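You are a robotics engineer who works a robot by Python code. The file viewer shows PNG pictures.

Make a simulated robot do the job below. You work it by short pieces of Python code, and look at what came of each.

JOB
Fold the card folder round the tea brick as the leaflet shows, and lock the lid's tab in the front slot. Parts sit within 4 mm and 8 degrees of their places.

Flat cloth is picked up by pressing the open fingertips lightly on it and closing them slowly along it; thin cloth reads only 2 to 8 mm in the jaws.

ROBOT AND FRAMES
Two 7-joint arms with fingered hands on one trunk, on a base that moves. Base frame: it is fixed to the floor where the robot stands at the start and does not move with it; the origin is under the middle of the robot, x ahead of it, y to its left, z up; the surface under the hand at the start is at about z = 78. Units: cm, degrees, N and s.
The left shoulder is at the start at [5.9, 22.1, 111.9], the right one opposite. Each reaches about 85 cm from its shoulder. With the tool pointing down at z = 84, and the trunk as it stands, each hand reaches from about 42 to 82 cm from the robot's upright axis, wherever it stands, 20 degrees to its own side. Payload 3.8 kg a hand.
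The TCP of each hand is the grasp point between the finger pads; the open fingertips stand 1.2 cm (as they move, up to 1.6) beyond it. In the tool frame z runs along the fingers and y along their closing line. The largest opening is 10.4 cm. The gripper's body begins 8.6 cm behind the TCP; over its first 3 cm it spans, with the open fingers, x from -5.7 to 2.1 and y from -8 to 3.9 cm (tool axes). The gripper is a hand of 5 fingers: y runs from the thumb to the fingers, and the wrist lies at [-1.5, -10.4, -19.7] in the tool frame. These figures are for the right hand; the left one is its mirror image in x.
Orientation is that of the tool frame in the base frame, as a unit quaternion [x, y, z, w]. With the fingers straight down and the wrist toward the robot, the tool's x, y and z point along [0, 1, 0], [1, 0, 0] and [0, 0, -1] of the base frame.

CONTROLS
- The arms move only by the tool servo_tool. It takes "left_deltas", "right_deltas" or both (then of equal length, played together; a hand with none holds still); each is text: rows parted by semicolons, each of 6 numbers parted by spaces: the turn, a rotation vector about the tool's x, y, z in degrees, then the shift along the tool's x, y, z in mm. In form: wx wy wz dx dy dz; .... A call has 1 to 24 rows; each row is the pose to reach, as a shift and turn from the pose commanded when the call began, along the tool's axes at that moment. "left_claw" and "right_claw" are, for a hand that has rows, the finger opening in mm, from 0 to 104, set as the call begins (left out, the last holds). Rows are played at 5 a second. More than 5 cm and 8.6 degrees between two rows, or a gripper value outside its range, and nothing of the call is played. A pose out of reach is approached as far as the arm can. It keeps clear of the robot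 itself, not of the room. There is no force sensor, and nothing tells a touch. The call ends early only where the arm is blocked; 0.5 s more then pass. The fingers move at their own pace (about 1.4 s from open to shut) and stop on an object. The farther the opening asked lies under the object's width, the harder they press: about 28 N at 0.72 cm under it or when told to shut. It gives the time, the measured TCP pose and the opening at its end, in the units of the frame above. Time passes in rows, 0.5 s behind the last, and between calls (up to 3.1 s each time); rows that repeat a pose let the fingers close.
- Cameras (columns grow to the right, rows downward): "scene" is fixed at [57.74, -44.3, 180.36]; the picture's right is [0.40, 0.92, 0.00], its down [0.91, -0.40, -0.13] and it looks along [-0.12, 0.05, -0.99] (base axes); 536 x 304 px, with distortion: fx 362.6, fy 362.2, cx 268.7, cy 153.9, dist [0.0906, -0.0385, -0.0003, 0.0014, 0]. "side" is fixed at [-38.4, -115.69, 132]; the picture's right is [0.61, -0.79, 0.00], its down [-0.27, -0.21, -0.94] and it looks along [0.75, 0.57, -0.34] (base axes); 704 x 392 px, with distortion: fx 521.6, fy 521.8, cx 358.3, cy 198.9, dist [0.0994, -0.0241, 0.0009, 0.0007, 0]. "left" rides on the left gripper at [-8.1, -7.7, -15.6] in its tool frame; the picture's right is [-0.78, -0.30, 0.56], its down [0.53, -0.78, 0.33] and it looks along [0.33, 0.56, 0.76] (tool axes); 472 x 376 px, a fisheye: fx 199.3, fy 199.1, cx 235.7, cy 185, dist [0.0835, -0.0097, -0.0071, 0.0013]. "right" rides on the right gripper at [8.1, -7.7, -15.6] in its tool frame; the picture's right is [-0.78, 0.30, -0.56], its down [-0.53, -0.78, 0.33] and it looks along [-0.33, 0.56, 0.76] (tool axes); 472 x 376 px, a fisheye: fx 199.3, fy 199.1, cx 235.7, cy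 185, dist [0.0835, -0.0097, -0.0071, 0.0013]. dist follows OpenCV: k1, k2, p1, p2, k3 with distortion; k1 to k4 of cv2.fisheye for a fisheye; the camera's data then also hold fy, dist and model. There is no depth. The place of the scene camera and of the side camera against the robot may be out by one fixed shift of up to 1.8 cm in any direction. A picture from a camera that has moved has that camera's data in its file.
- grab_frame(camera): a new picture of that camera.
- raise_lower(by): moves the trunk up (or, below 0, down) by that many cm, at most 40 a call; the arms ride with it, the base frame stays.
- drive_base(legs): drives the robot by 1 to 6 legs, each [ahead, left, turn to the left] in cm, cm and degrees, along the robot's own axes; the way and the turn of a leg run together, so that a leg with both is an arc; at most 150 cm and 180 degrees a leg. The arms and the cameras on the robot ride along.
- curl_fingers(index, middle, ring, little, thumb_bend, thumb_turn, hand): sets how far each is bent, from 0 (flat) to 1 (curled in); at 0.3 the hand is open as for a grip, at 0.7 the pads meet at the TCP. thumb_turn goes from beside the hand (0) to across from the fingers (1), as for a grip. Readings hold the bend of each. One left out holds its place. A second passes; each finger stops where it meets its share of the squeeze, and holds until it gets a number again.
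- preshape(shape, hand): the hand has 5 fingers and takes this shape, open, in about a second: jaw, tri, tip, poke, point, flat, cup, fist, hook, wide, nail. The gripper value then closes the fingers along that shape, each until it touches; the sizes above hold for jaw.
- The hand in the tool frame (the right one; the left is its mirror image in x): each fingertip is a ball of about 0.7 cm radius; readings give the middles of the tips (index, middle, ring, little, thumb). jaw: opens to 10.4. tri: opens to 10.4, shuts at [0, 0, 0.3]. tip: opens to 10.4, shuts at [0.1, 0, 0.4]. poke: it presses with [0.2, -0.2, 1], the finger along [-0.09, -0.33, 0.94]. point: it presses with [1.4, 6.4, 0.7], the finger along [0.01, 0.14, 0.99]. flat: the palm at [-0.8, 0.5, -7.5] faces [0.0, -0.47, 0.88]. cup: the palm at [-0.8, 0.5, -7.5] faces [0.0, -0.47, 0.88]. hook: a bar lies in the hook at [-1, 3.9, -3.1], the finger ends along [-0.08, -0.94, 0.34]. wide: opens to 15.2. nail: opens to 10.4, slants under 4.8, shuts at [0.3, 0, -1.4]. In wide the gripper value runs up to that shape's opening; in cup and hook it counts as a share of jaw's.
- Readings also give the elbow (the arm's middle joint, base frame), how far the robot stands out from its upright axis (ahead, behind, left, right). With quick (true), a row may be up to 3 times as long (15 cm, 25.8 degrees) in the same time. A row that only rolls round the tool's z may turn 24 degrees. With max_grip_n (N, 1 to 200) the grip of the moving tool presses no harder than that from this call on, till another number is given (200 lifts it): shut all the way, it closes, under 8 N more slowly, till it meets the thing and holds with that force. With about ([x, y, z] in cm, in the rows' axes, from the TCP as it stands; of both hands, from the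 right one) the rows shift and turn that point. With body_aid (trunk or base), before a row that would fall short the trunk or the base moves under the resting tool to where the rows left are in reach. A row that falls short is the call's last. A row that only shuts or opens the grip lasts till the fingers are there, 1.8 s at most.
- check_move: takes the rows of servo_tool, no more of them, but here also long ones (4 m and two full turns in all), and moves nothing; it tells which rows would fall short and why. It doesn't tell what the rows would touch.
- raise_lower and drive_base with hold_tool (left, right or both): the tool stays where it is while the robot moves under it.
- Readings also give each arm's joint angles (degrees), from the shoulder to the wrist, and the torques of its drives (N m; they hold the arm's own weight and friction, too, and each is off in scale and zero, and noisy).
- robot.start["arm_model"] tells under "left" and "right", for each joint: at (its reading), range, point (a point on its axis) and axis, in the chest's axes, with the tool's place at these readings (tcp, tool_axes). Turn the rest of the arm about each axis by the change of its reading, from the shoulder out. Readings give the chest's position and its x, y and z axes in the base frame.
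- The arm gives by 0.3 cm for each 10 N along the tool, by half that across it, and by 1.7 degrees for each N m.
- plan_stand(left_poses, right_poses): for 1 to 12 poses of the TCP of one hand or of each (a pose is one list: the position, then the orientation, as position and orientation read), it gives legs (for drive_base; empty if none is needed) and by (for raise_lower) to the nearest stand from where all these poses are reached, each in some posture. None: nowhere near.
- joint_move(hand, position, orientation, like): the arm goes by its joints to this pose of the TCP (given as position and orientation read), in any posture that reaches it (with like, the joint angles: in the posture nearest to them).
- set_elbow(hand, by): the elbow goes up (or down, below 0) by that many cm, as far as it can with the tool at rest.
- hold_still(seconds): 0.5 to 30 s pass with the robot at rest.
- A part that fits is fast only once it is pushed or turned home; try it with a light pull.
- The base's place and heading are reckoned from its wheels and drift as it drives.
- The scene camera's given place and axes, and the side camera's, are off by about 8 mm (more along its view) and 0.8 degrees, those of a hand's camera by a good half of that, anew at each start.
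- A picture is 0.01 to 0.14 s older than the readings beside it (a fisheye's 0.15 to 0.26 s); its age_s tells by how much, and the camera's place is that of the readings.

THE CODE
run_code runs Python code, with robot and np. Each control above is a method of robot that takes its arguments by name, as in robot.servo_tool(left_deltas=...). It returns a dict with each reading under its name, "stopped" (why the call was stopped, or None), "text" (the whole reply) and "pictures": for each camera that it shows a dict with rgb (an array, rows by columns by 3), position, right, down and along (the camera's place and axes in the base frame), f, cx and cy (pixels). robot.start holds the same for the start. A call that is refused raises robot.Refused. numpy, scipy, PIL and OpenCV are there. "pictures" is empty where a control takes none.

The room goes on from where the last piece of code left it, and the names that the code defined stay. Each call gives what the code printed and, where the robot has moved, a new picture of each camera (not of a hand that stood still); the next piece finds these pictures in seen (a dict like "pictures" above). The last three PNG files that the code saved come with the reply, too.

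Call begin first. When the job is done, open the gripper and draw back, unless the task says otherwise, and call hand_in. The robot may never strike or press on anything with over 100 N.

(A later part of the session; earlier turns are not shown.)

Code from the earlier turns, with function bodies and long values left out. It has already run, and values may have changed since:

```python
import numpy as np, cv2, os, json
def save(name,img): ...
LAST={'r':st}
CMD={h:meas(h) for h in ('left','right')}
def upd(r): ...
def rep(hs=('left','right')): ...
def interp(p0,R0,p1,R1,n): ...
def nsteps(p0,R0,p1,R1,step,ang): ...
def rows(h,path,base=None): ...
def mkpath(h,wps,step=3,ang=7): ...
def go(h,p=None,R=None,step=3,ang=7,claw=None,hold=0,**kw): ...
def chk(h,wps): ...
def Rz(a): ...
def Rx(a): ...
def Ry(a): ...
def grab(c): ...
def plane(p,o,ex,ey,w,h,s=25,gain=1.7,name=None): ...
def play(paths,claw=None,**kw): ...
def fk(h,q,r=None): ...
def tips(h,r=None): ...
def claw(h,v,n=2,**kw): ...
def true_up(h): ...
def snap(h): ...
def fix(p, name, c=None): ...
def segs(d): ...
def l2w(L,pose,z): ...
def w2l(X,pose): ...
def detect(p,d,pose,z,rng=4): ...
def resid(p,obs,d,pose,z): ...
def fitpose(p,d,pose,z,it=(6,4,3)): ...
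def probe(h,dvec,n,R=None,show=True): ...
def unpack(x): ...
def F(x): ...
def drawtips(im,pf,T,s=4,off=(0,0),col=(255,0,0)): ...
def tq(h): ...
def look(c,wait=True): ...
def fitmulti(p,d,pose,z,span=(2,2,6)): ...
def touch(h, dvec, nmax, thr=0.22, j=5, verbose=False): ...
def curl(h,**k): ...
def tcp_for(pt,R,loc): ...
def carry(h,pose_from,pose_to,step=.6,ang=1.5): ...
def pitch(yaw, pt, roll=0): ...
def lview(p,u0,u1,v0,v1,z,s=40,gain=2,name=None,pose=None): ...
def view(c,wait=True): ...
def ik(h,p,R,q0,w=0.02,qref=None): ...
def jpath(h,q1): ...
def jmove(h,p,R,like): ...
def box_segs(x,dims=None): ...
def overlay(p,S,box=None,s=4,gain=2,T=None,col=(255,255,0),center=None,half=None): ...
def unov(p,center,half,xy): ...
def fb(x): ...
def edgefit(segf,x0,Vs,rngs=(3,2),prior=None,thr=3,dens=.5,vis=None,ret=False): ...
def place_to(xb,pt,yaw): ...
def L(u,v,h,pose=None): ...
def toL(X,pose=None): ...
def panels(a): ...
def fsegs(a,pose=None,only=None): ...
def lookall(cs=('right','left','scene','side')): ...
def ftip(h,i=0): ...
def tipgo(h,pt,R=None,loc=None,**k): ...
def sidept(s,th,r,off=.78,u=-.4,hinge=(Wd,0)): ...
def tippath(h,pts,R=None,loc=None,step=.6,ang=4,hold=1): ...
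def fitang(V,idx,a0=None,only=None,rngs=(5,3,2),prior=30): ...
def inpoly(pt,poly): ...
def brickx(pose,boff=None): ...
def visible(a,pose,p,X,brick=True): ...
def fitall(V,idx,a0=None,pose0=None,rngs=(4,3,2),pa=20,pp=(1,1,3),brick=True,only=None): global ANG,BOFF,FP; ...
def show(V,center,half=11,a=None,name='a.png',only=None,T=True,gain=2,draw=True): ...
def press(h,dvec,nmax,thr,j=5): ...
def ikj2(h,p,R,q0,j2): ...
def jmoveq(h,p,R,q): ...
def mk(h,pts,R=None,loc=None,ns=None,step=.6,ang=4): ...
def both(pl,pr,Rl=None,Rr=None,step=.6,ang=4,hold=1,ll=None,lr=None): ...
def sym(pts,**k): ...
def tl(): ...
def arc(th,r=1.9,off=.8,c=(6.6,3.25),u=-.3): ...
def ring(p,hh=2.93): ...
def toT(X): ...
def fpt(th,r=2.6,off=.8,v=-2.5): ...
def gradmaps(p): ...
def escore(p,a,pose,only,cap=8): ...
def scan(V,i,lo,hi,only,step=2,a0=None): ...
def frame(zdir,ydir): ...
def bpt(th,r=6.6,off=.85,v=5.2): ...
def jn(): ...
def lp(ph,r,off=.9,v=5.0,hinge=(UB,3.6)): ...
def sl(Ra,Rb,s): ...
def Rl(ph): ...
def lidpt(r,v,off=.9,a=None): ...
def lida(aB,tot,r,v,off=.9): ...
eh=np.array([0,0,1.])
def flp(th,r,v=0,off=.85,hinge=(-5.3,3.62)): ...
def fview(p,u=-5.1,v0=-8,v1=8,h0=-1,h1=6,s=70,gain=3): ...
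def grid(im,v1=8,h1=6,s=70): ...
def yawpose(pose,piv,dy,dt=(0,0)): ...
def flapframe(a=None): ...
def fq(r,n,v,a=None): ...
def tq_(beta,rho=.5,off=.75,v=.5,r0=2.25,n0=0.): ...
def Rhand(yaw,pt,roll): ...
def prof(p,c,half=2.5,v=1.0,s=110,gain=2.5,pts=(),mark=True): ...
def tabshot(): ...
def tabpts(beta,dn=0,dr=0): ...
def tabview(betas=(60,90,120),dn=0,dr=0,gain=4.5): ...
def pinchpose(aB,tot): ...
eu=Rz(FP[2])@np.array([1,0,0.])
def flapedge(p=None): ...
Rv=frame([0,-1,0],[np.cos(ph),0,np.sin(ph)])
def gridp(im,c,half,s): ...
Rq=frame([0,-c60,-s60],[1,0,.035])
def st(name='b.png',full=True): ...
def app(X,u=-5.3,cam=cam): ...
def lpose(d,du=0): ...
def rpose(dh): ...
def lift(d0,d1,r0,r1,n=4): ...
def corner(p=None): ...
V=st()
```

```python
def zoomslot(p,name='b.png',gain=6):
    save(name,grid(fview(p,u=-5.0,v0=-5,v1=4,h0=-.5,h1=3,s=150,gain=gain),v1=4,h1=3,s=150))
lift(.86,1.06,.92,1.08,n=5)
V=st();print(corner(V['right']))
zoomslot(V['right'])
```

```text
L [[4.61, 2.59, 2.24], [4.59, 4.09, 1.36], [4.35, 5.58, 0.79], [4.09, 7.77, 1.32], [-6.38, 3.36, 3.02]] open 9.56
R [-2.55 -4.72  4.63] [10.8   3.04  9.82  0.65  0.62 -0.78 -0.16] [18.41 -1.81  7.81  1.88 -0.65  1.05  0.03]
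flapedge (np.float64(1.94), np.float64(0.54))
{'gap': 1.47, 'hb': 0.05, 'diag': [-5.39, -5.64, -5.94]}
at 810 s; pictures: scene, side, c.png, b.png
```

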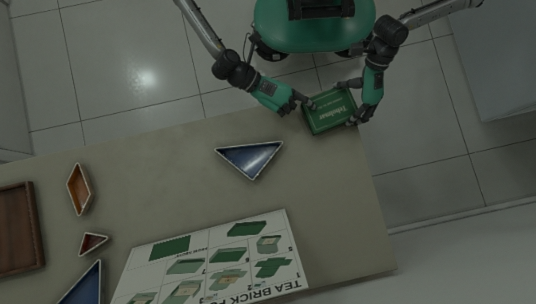

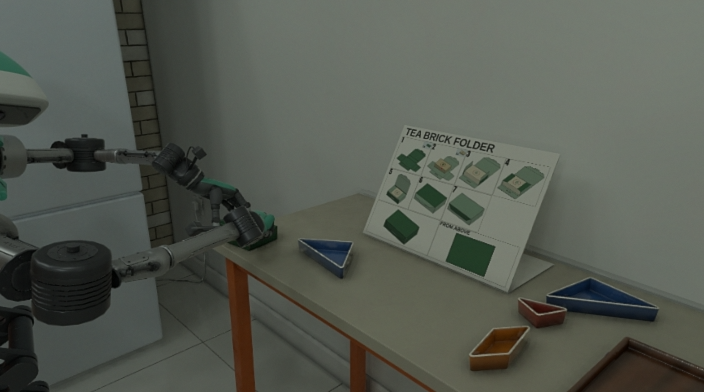

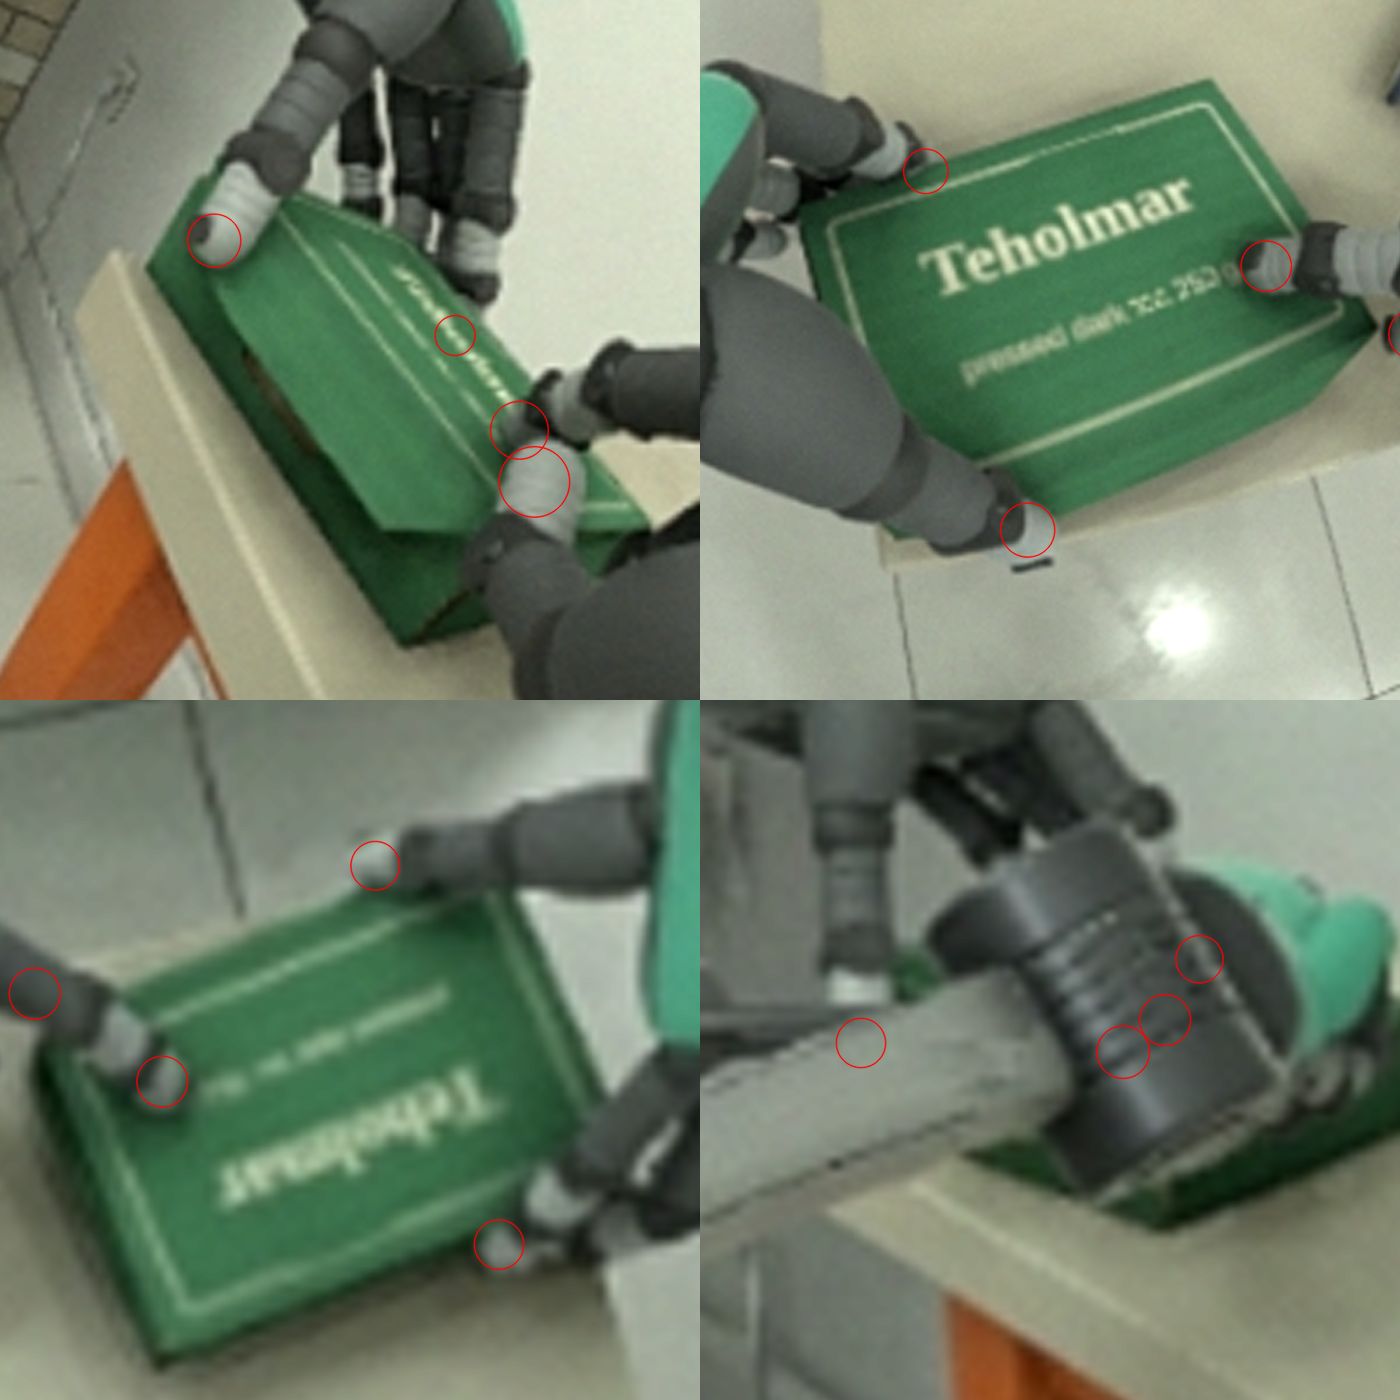

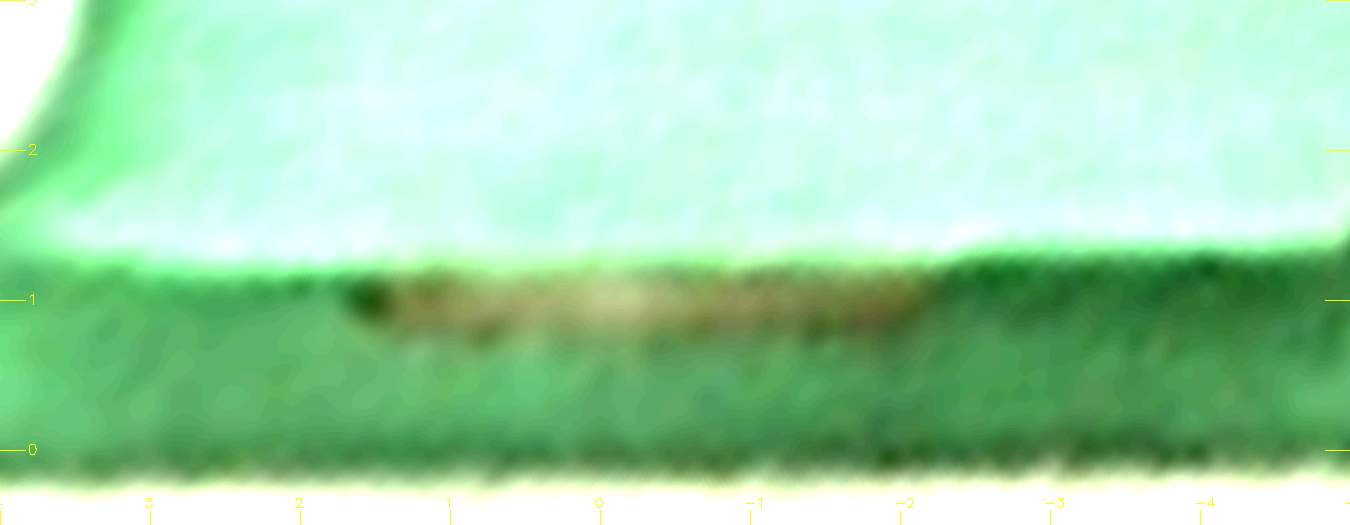

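```python
play({'left':[lpose(1.06,-.35),lpose(1.06,-.55),lpose(1.06,-.55),lpose(1.06,-.55)]},claw={'left':114},max_grip_n=9)
V=st();print(corner(V['right']))
zoomslot(V['right'])
```

```text
L [[4.8, 2.94, 2.56], [5.14, 4.45, 1.65], [5.08, 5.89, 1.1], [4.76, 8.25, 1.9], [-7.55, 3.76, 3.52]] open 11.11
R [-2.57 -4.72  4.64] [10.88  3.21  9.61  0.7   0.55 -0.72 -0.21] [17.92 -1.03  7.04  1.5  -0.63  0.77  0.01]
flapedge (np.float64(1.84), np.float64(0.18))
{'gap': 1.72, 'hb': -0.32, 'diag': [-4.93, -5.16, -5.61]}
at 812 s; pictures: scene, left, side, c.png, b.png
```

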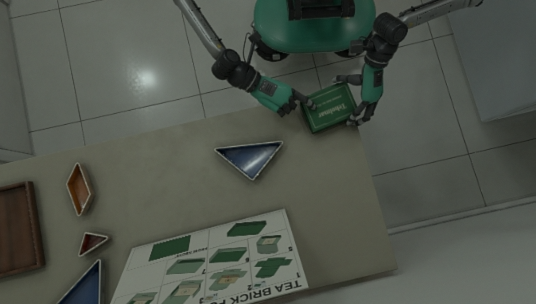

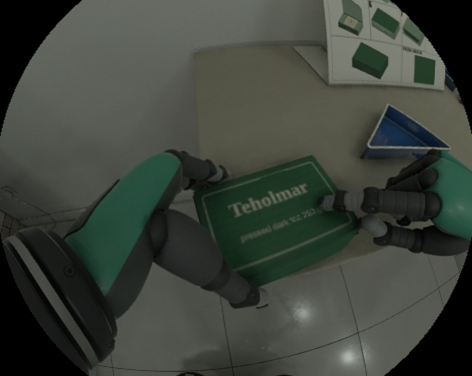

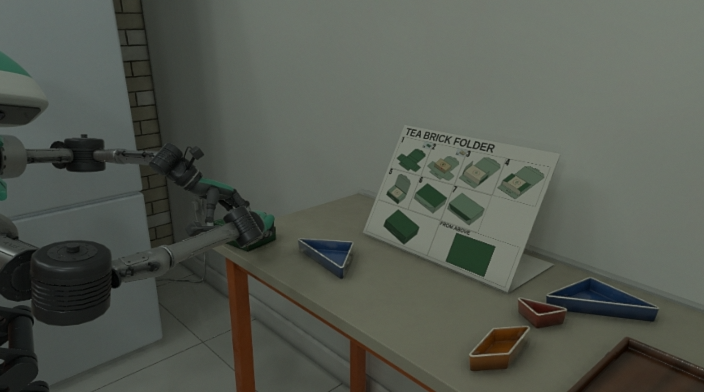

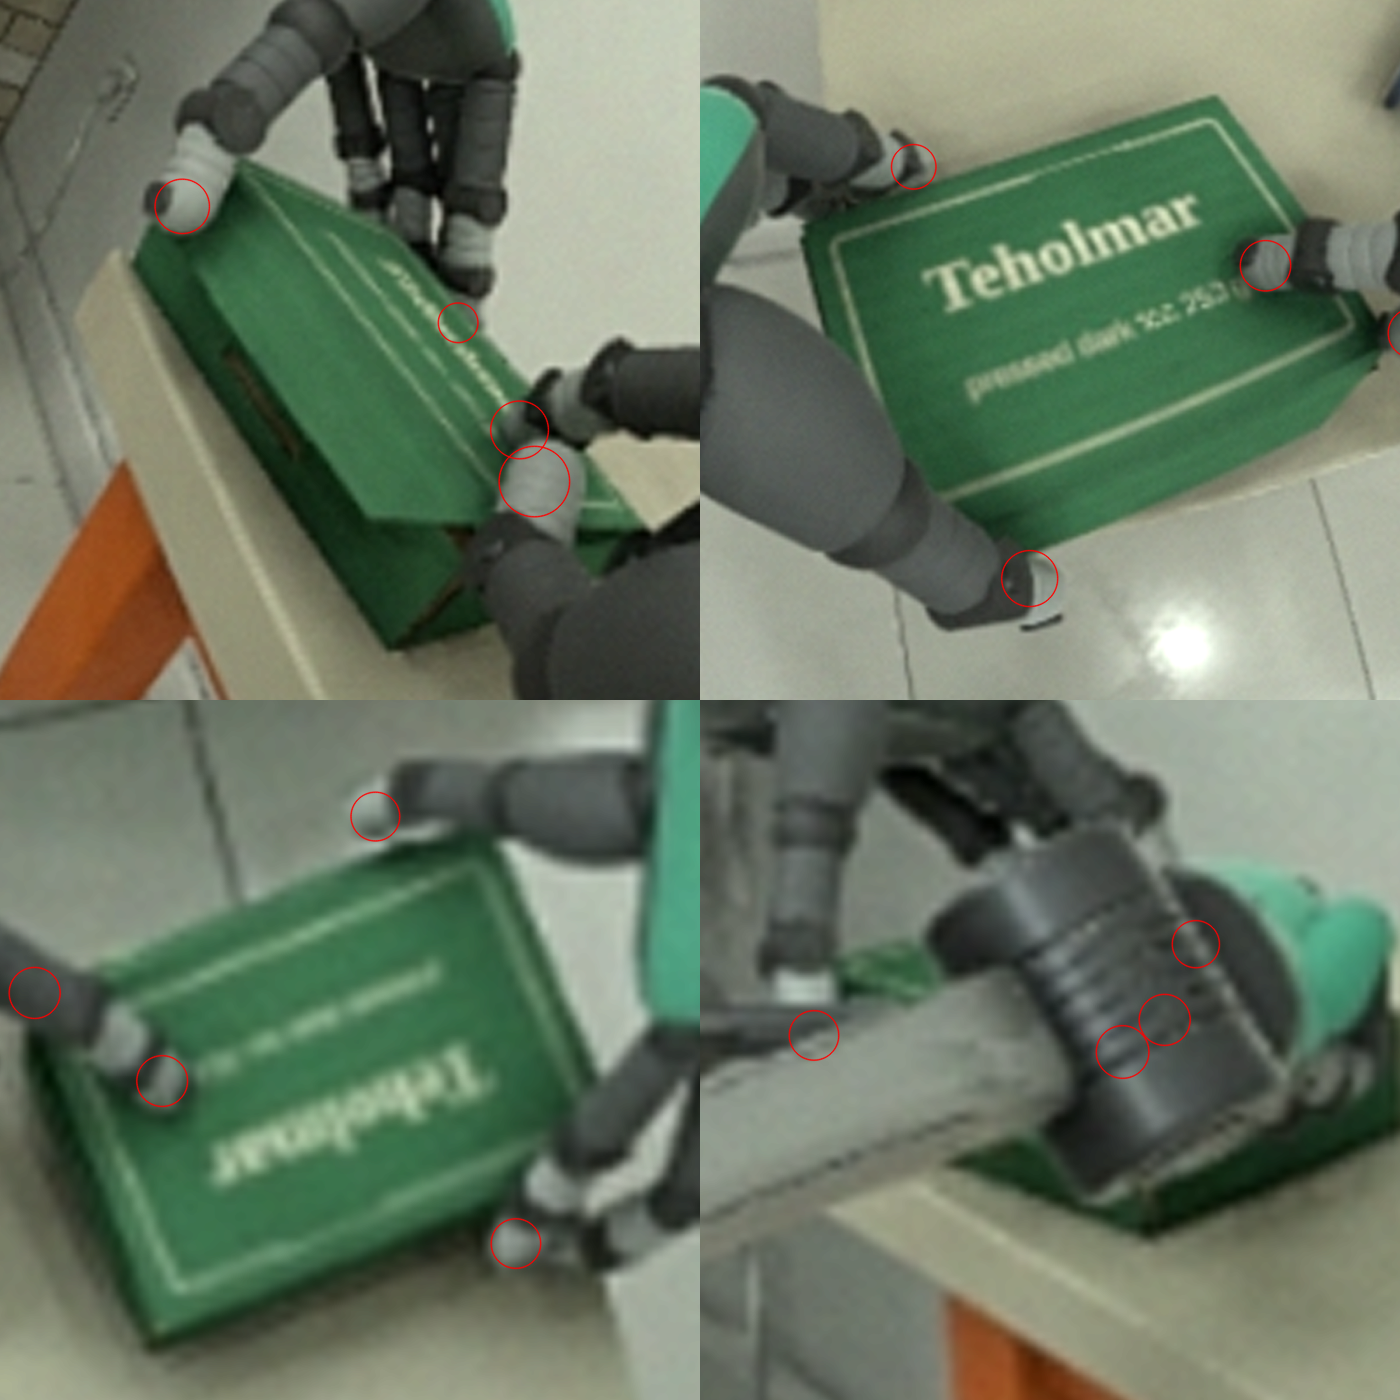

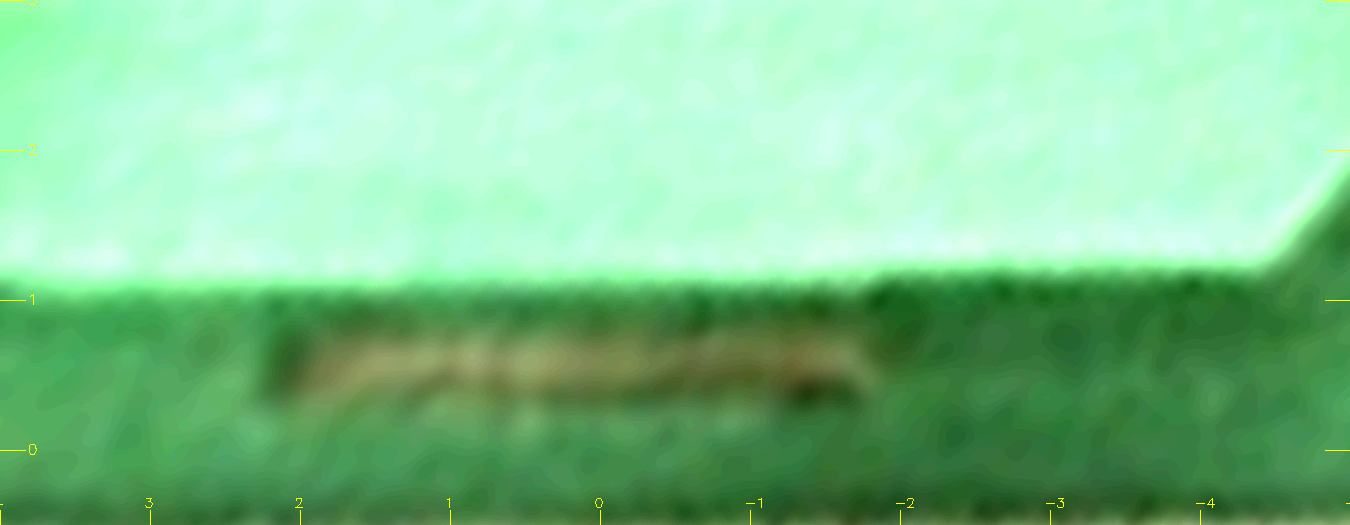

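```python
ANG=np.array([87,87,81,90,85,91.5,83,60.]);FP=np.array([39.85,-18.12,-1.0])
fitall({c:V[c] for c in ('left','right','scene')},[0,2,4,5,6,7],brick=False,rngs=(4,3,2),pa=6)
show(V,L(-1,0,2),half=10,name='c.png')
print([toT(L(u,v,0)).round(2) for u,v in ((-4.73,6.82),(-4.73,-6.82),(4.07,6.82),(0,0))])
```

```text
n [68, 64, 131] med 0.45
angles {'aL': 84.7, 'bL': 87.0, 'aR': 86.0, 'bR': 90.0, 'aF': 72.4, 'aB': 87.2, 'aLid': 87.1, 'aT': 66.5} pose [ 39.64 -18.44  -0.18] brick [-0.08 -0.09 -0.58]
[array([[0.51, 1.04]]), array([[ 2.72, 14.49]]), array([[ 9.19, -0.39]]), array([[6.28, 7.  ]])]
at 812 s; pictures: c.png
```

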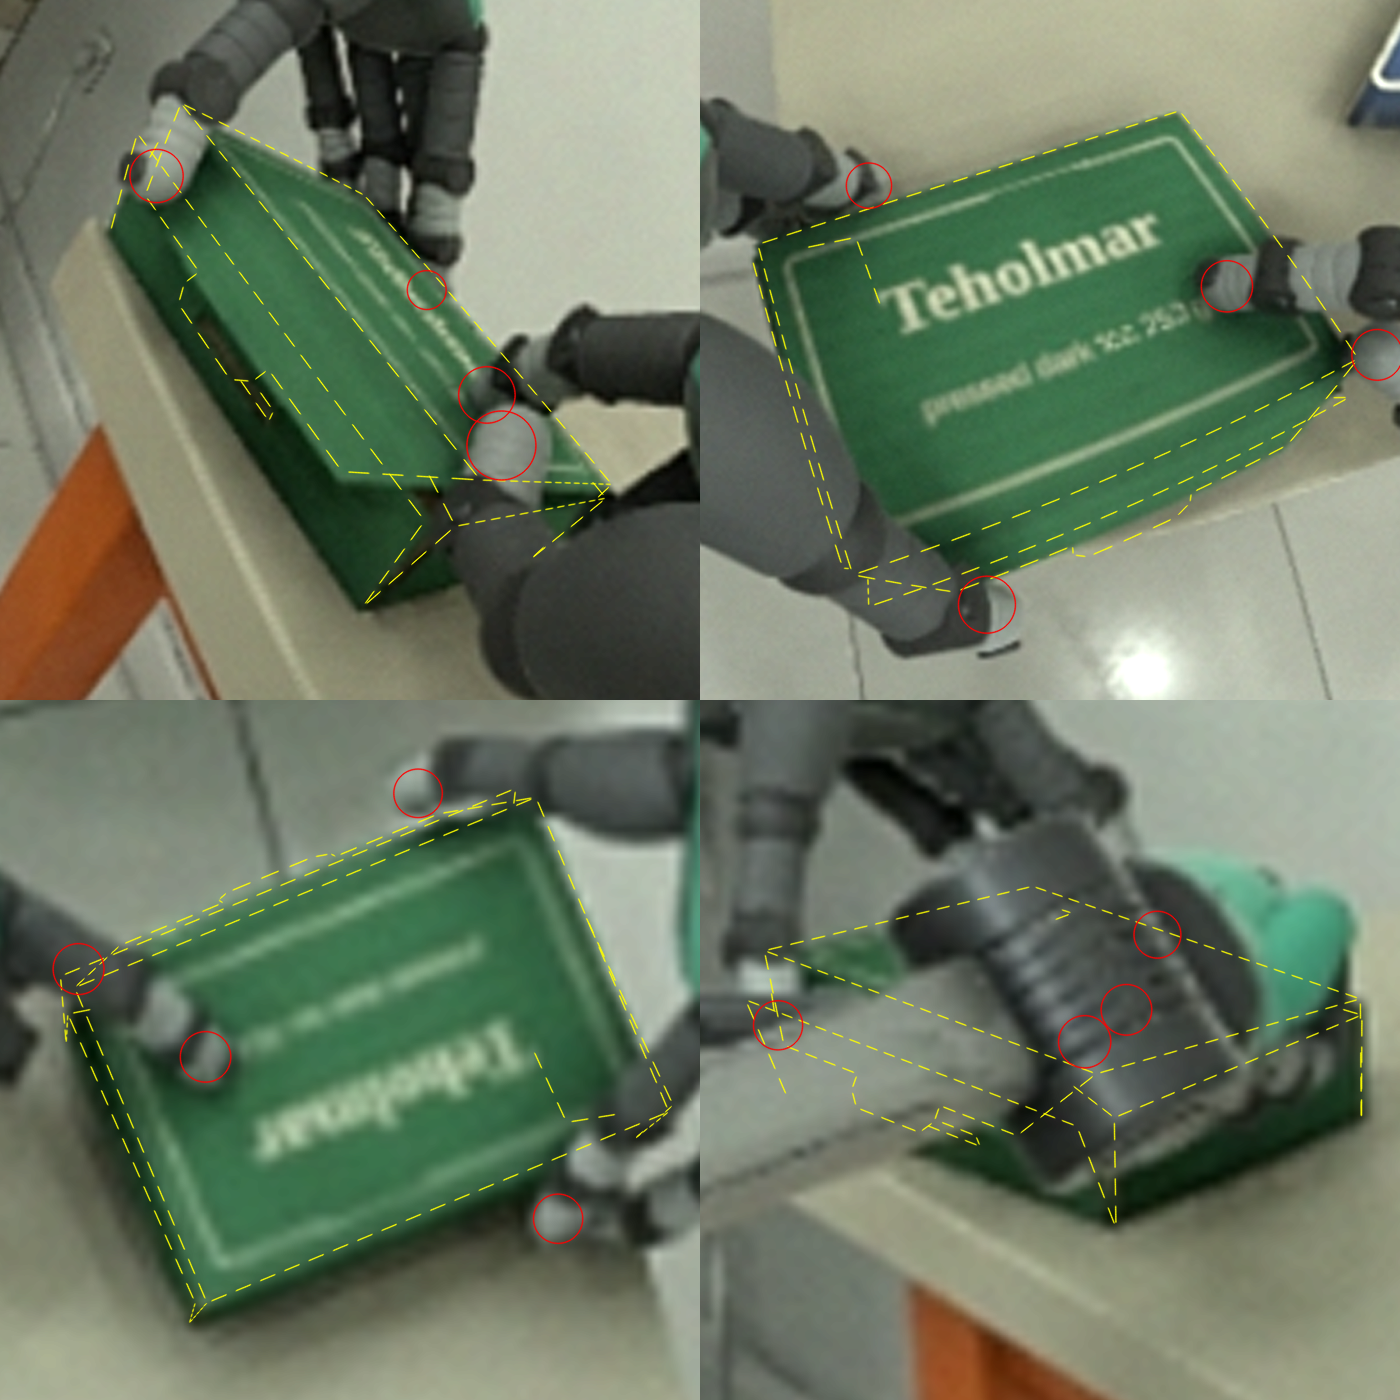

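```python
BR1=CMD['right']
path=[(BR1[0]-eh*x-eu*min(x,.6)*.45,BR1[1]) for x in np.linspace(0,1.08,9)[1:]]
play({'right':path+[path[-1]]})
V=st();print(corner(V['right']))
ANG=np.array([87,87,81,90,85,90,90,60.])
fitall({c:V[c] for c in ('left','right','scene')},[0,2,4,5,6,7],brick=False,rngs=(4,3,2),pa=6)
show(V,L(-1,0,2),half=10,name='c.png')
```

```text
L [[5.63, 3.14, 2.56], [6.01, 4.65, 1.65], [5.98, 6.09, 1.1], [5.97, 8.51, 2.01], [-6.7, 4.24, 3.5]] open 11.11
R [-2.13 -4.36  3.74] [ 8.25  3.08  6.79  0.97 -0.01  0.11 -0.31] [17.79 -1.03  7.2   1.64 -0.7   0.8  -0.02]
flapedge (np.float64(1.25), np.float64(0.59))
{'gap': 0.68, 'hb': 0.13, 'diag': [-4.77, -5.08, -5.35]}
n [86, 76, 168] med 0.46
angles {'aL': 86.9, 'bL': 87.0, 'aR': 88.5, 'bR': 90.0, 'aF': 78.2, 'aB': 86.5, 'aLid': 93.2, 'aT': 61.8} pose [ 39.48 -18.37  -0.15] brick [-0.08 -0.09 -0.58]
at 815 s; pictures: scene, right, side, b.png, c.png
```

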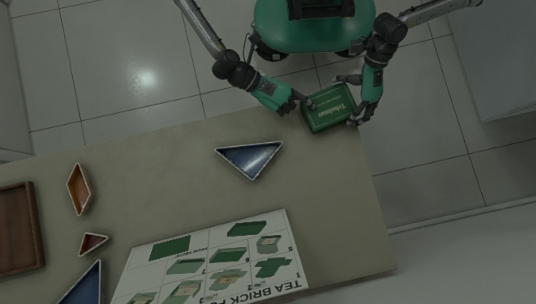

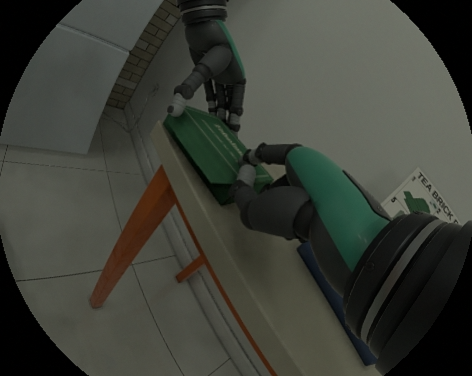

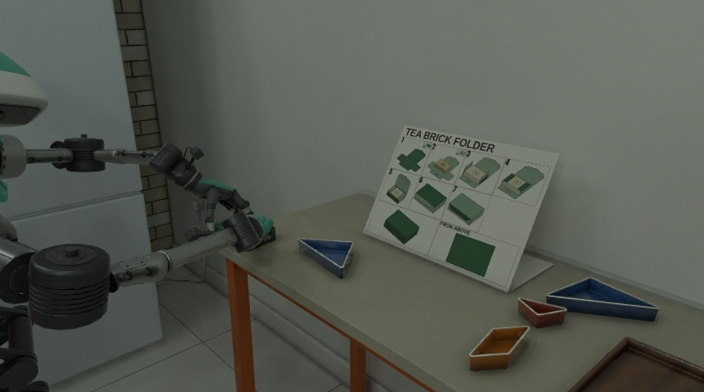

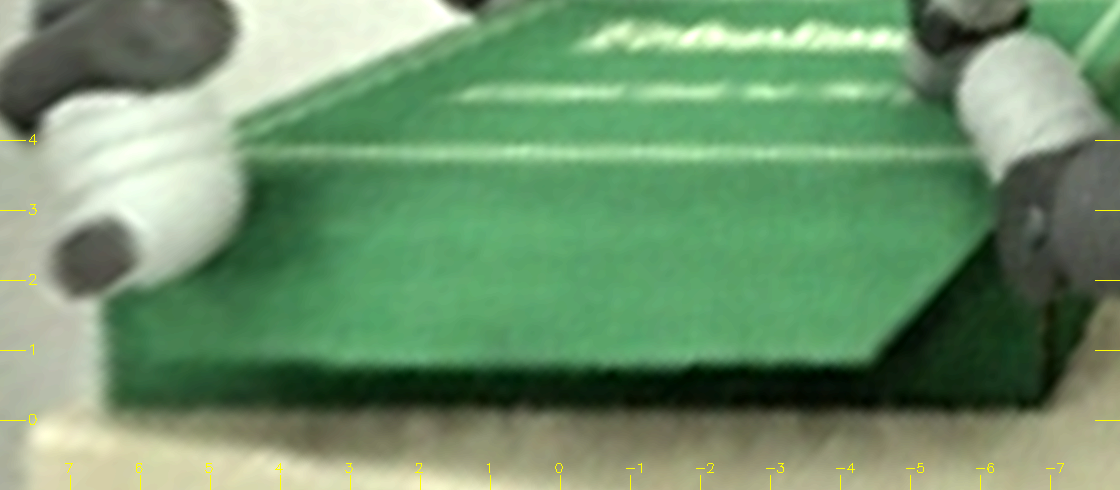

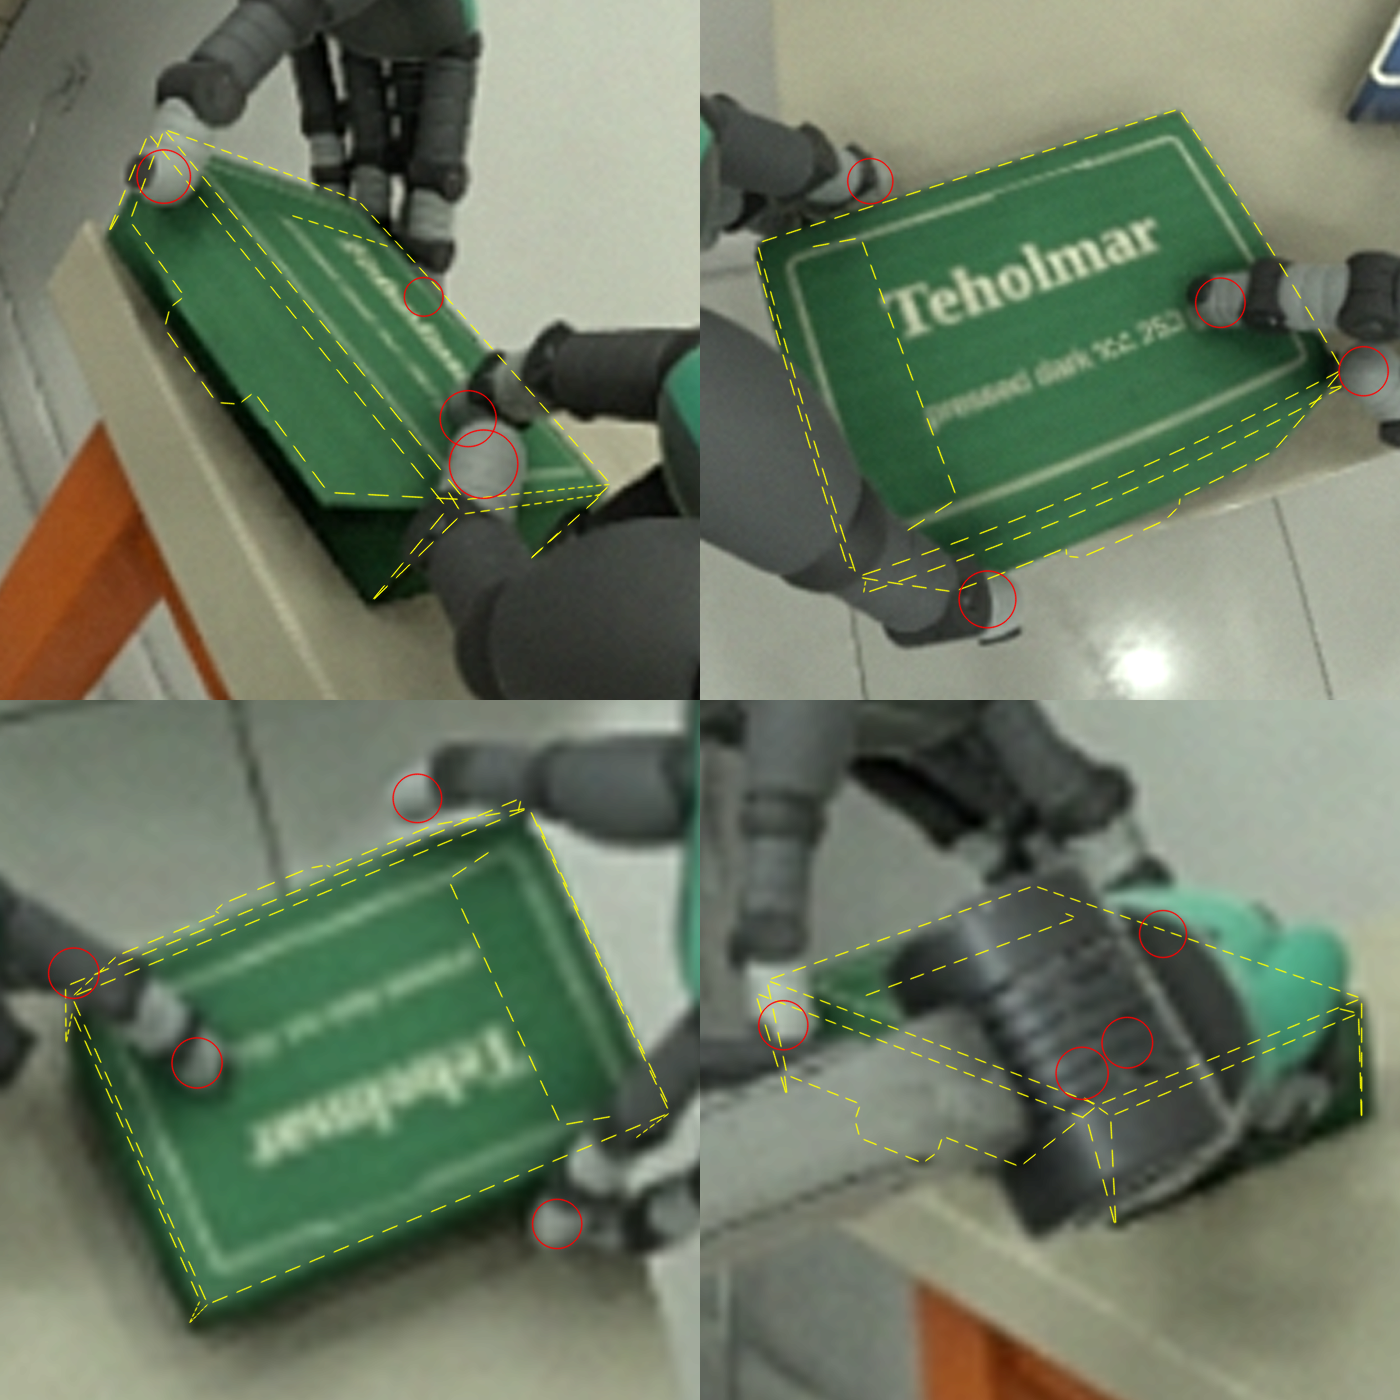

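```python
print(Rv,Rq)
FP=np.array([39.5,-18.3,-0.3]);eu=Rz(FP[2])@np.array([1.,0,0]);ev=Rz(FP[2])@np.array([0,1.,0])
p,R=CMD['left']
go('left',p-R[:,2]*1.0-eu*.2,R,step=.5,claw=124)
p,R=CMD['left']
go('left',p-R[:,2]*6,R,step=2)
pv=L(-6.5,24,0.1)-Rv@np.array([-8.1,-7.7,-15.6])
print(toL(pv),toL(CMD['left'][0]),toL(tips('left')).round(1))
```

```text
[[ 0.77  0.64 -0.02]
 [-0.02 -0.02 -1.  ]
 [-0.64  0.77  0.  ]] [[ 0.04  1.   -0.01]
 [ 0.85 -0.04 -0.53]
 [-0.53  0.01 -0.85]]
[[4.35 8.19 0.79]] [[0.39 7.71 8.81]] [[ 6.8  6.7  8.6]
 [ 7.2  8.2  7.8]
 [ 7.4  9.9  7.2]
 [ 7.2 12.1  8.2]
 [-6.5  7.8  9.7]]
at 818 s; pictures: scene, left, side
```

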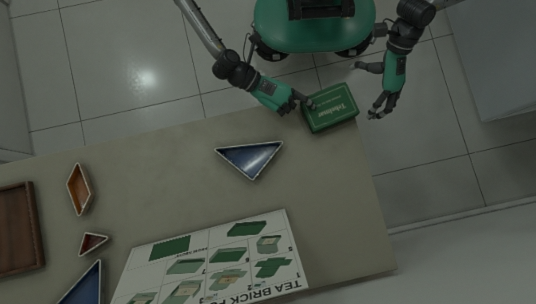

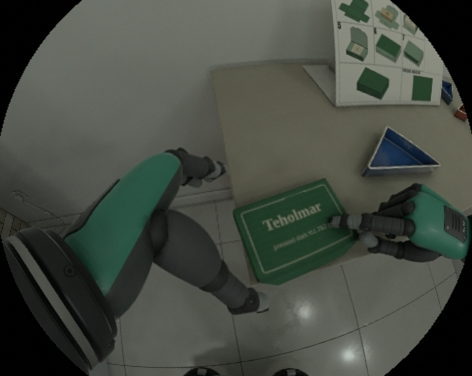

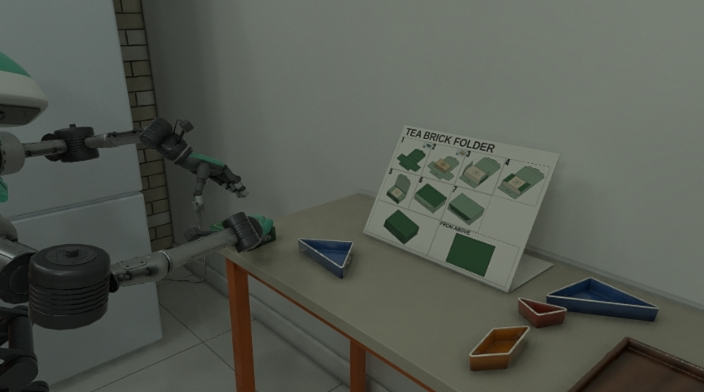

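```python
Rv=frame([0,-1,0],[np.cos(np.radians(50)),0,np.sin(np.radians(50))])
Rq=frame([0,-np.cos(np.radians(58)),-np.sin(np.radians(58))],[1,0,.035])
def pview(u=-6.5,v=24.3,h=0.1): return L(u,v,h)-Rv@np.array([-8.1,-7.7,-15.6])
upd(robot.preshape(shape='poke',hand='left'))
pv=pview()
w1=L(2.5,13,7);w2=pv+ev*4
print(chk('left',[(w1,sl(Rq,Rv,.5)),(w2,Rv),(pv,Rv)]))
```

```text
every row is in reach
left fingertips at the last pose, as now bent (base frame): [[44.6, -10.3, 79.7], [44.7, -5.6, 78.2], [45.7, -4.9, 76.9], [46.7, -4.2, 75.9], [43.4, -6.0, 79.8]]
at 819 s; pictures: scene, left, side
```

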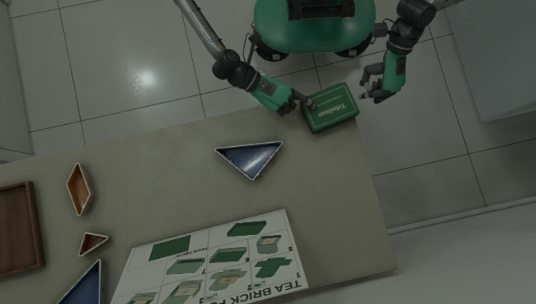

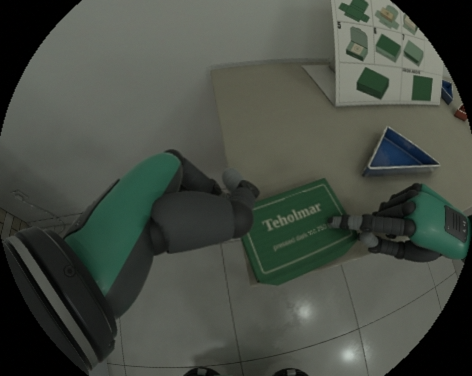

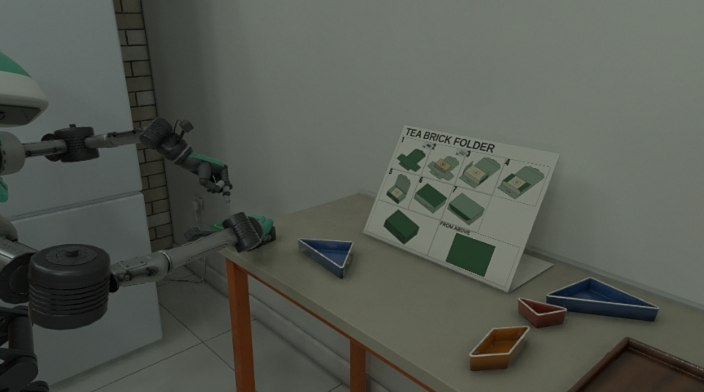

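```python
play({'left':mkpath('left',[(w1,sl(Rq,Rv,.5)),(w2,Rv)],3,7)})
go('left',pv,Rv,step=1.5,hold=1)
def stack(c='left',n=4):
    ps=[look(c,i==0) for i in range(n)]
    p=dict(ps[0]);p['rgb']=np.mean([q['rgb'].astype(float) for q in ps],0).round().astype(np.uint8);return p
p=stack();PP=p
print(toL(p['position']),jn() if False else LAST['r']['left_joint angles'])
save('b.png',gridp(prof(p,(-5.2,1.5),half=2.5,v=1.75,s=170,gain=3.2,mark=False),(-5.2,1.5),2.5,170))
```

```text
[[-6.46 23.91  0.48]] [35.4, 11.4, -15.6, 76.4, -30.8, 41.4, 99.9]
at 824 s; pictures: scene, left, side, b.png
```

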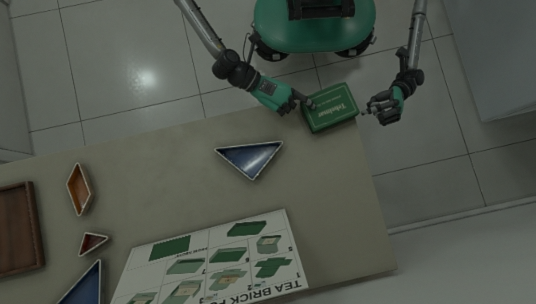

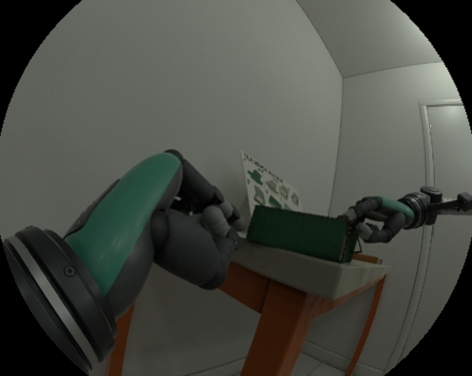

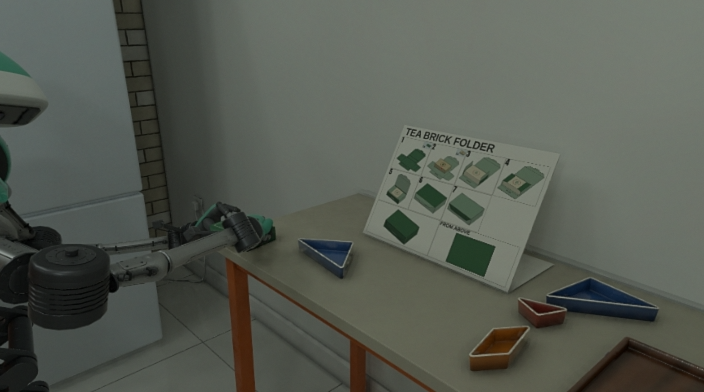

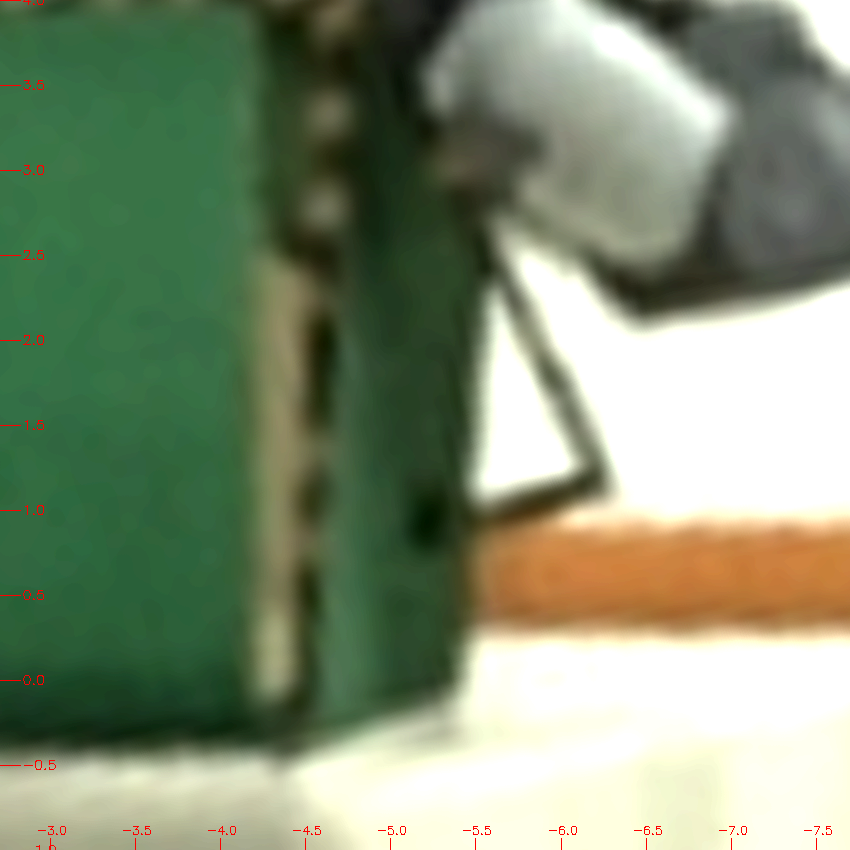

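```python
Rq=frame([0,-np.cos(np.radians(58)),-np.sin(np.radians(58))],[1,0,.075])
pq=L(-.7,3.7,2.3)
ph=pq-Rq[:,2]*8
print(chk('left',[(w2,Rv),(w1,sl(Rq,Rv,.5)),(ph,Rq),(pq,Rq)]))
go('left',w2,Rv,step=2)
play({'left':mkpath('left',[(w1,sl(Rq,Rv,.5)),(ph,Rq)],3,7)})
upd(robot.preshape(shape='wide',hand='left'))
claw('left',126,n=4,max_grip_n=9)
go('left',pq-Rq[:,2]*3.5,Rq,step=2,hold=1)
V=st()
ANG=np.array([87,87,85,90,85,89,91,63.])
fitall({c:V[c] for c in ('left',)},[7],brick=False,rngs=(4,3,2),pa=6)
print(toL(tips('left')).round(2),LAST['r']['left_joint angles'])
show(V,L(-1,0,2),half=10,name='c.png')
```

```text
every row is in reach
left fingertips at the last pose, as now bent (base frame): [[38.8, -15.2, 80.4], [38.5, -11.5, 84.0], [38.2, -9.7, 83.8], [38.2, -8.3, 83.8], [38.4, -13.1, 84.3]]
L [[6.11, 5.06, 6.01], [6.22, 6.47, 5.12], [6.43, 7.94, 4.48], [5.72, 10.23, 5.34], [-7.86, 6.1, 5.49]] open 12.52
R [-1.96 -4.52  3.74] [ 8.71  3.41  6.22  0.26 -0.32  0.06 -0.3 ] [17.36 -0.27  7.07  1.24 -0.78  0.69 -0.02]
flapedge (np.float64(1.36), np.float64(0.73))
n [138] med 0.22
angles {'aL': 87.0, 'bL': 87.0, 'aR': 85.0, 'bR': 90.0, 'aF': 85.0, 'aB': 89.0, 'aLid': 91.0, 'aT': 60.7} pose [ 39.66 -18.3   -0.51] brick [-0.08 -0.09 -0.58]
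[[ 5.93  5.08  6.01]
 [ 6.04  6.49  5.12]
 [ 6.24  7.96  4.48]
 [ 5.52 10.25  5.34]
 [-8.04  6.07  5.49]] [98.4, 37.1, -79.4, 111.0, 42.4, -70.8, 106.1]
at 832 s; pictures: scene, right, left, side, b.png, c.png
```

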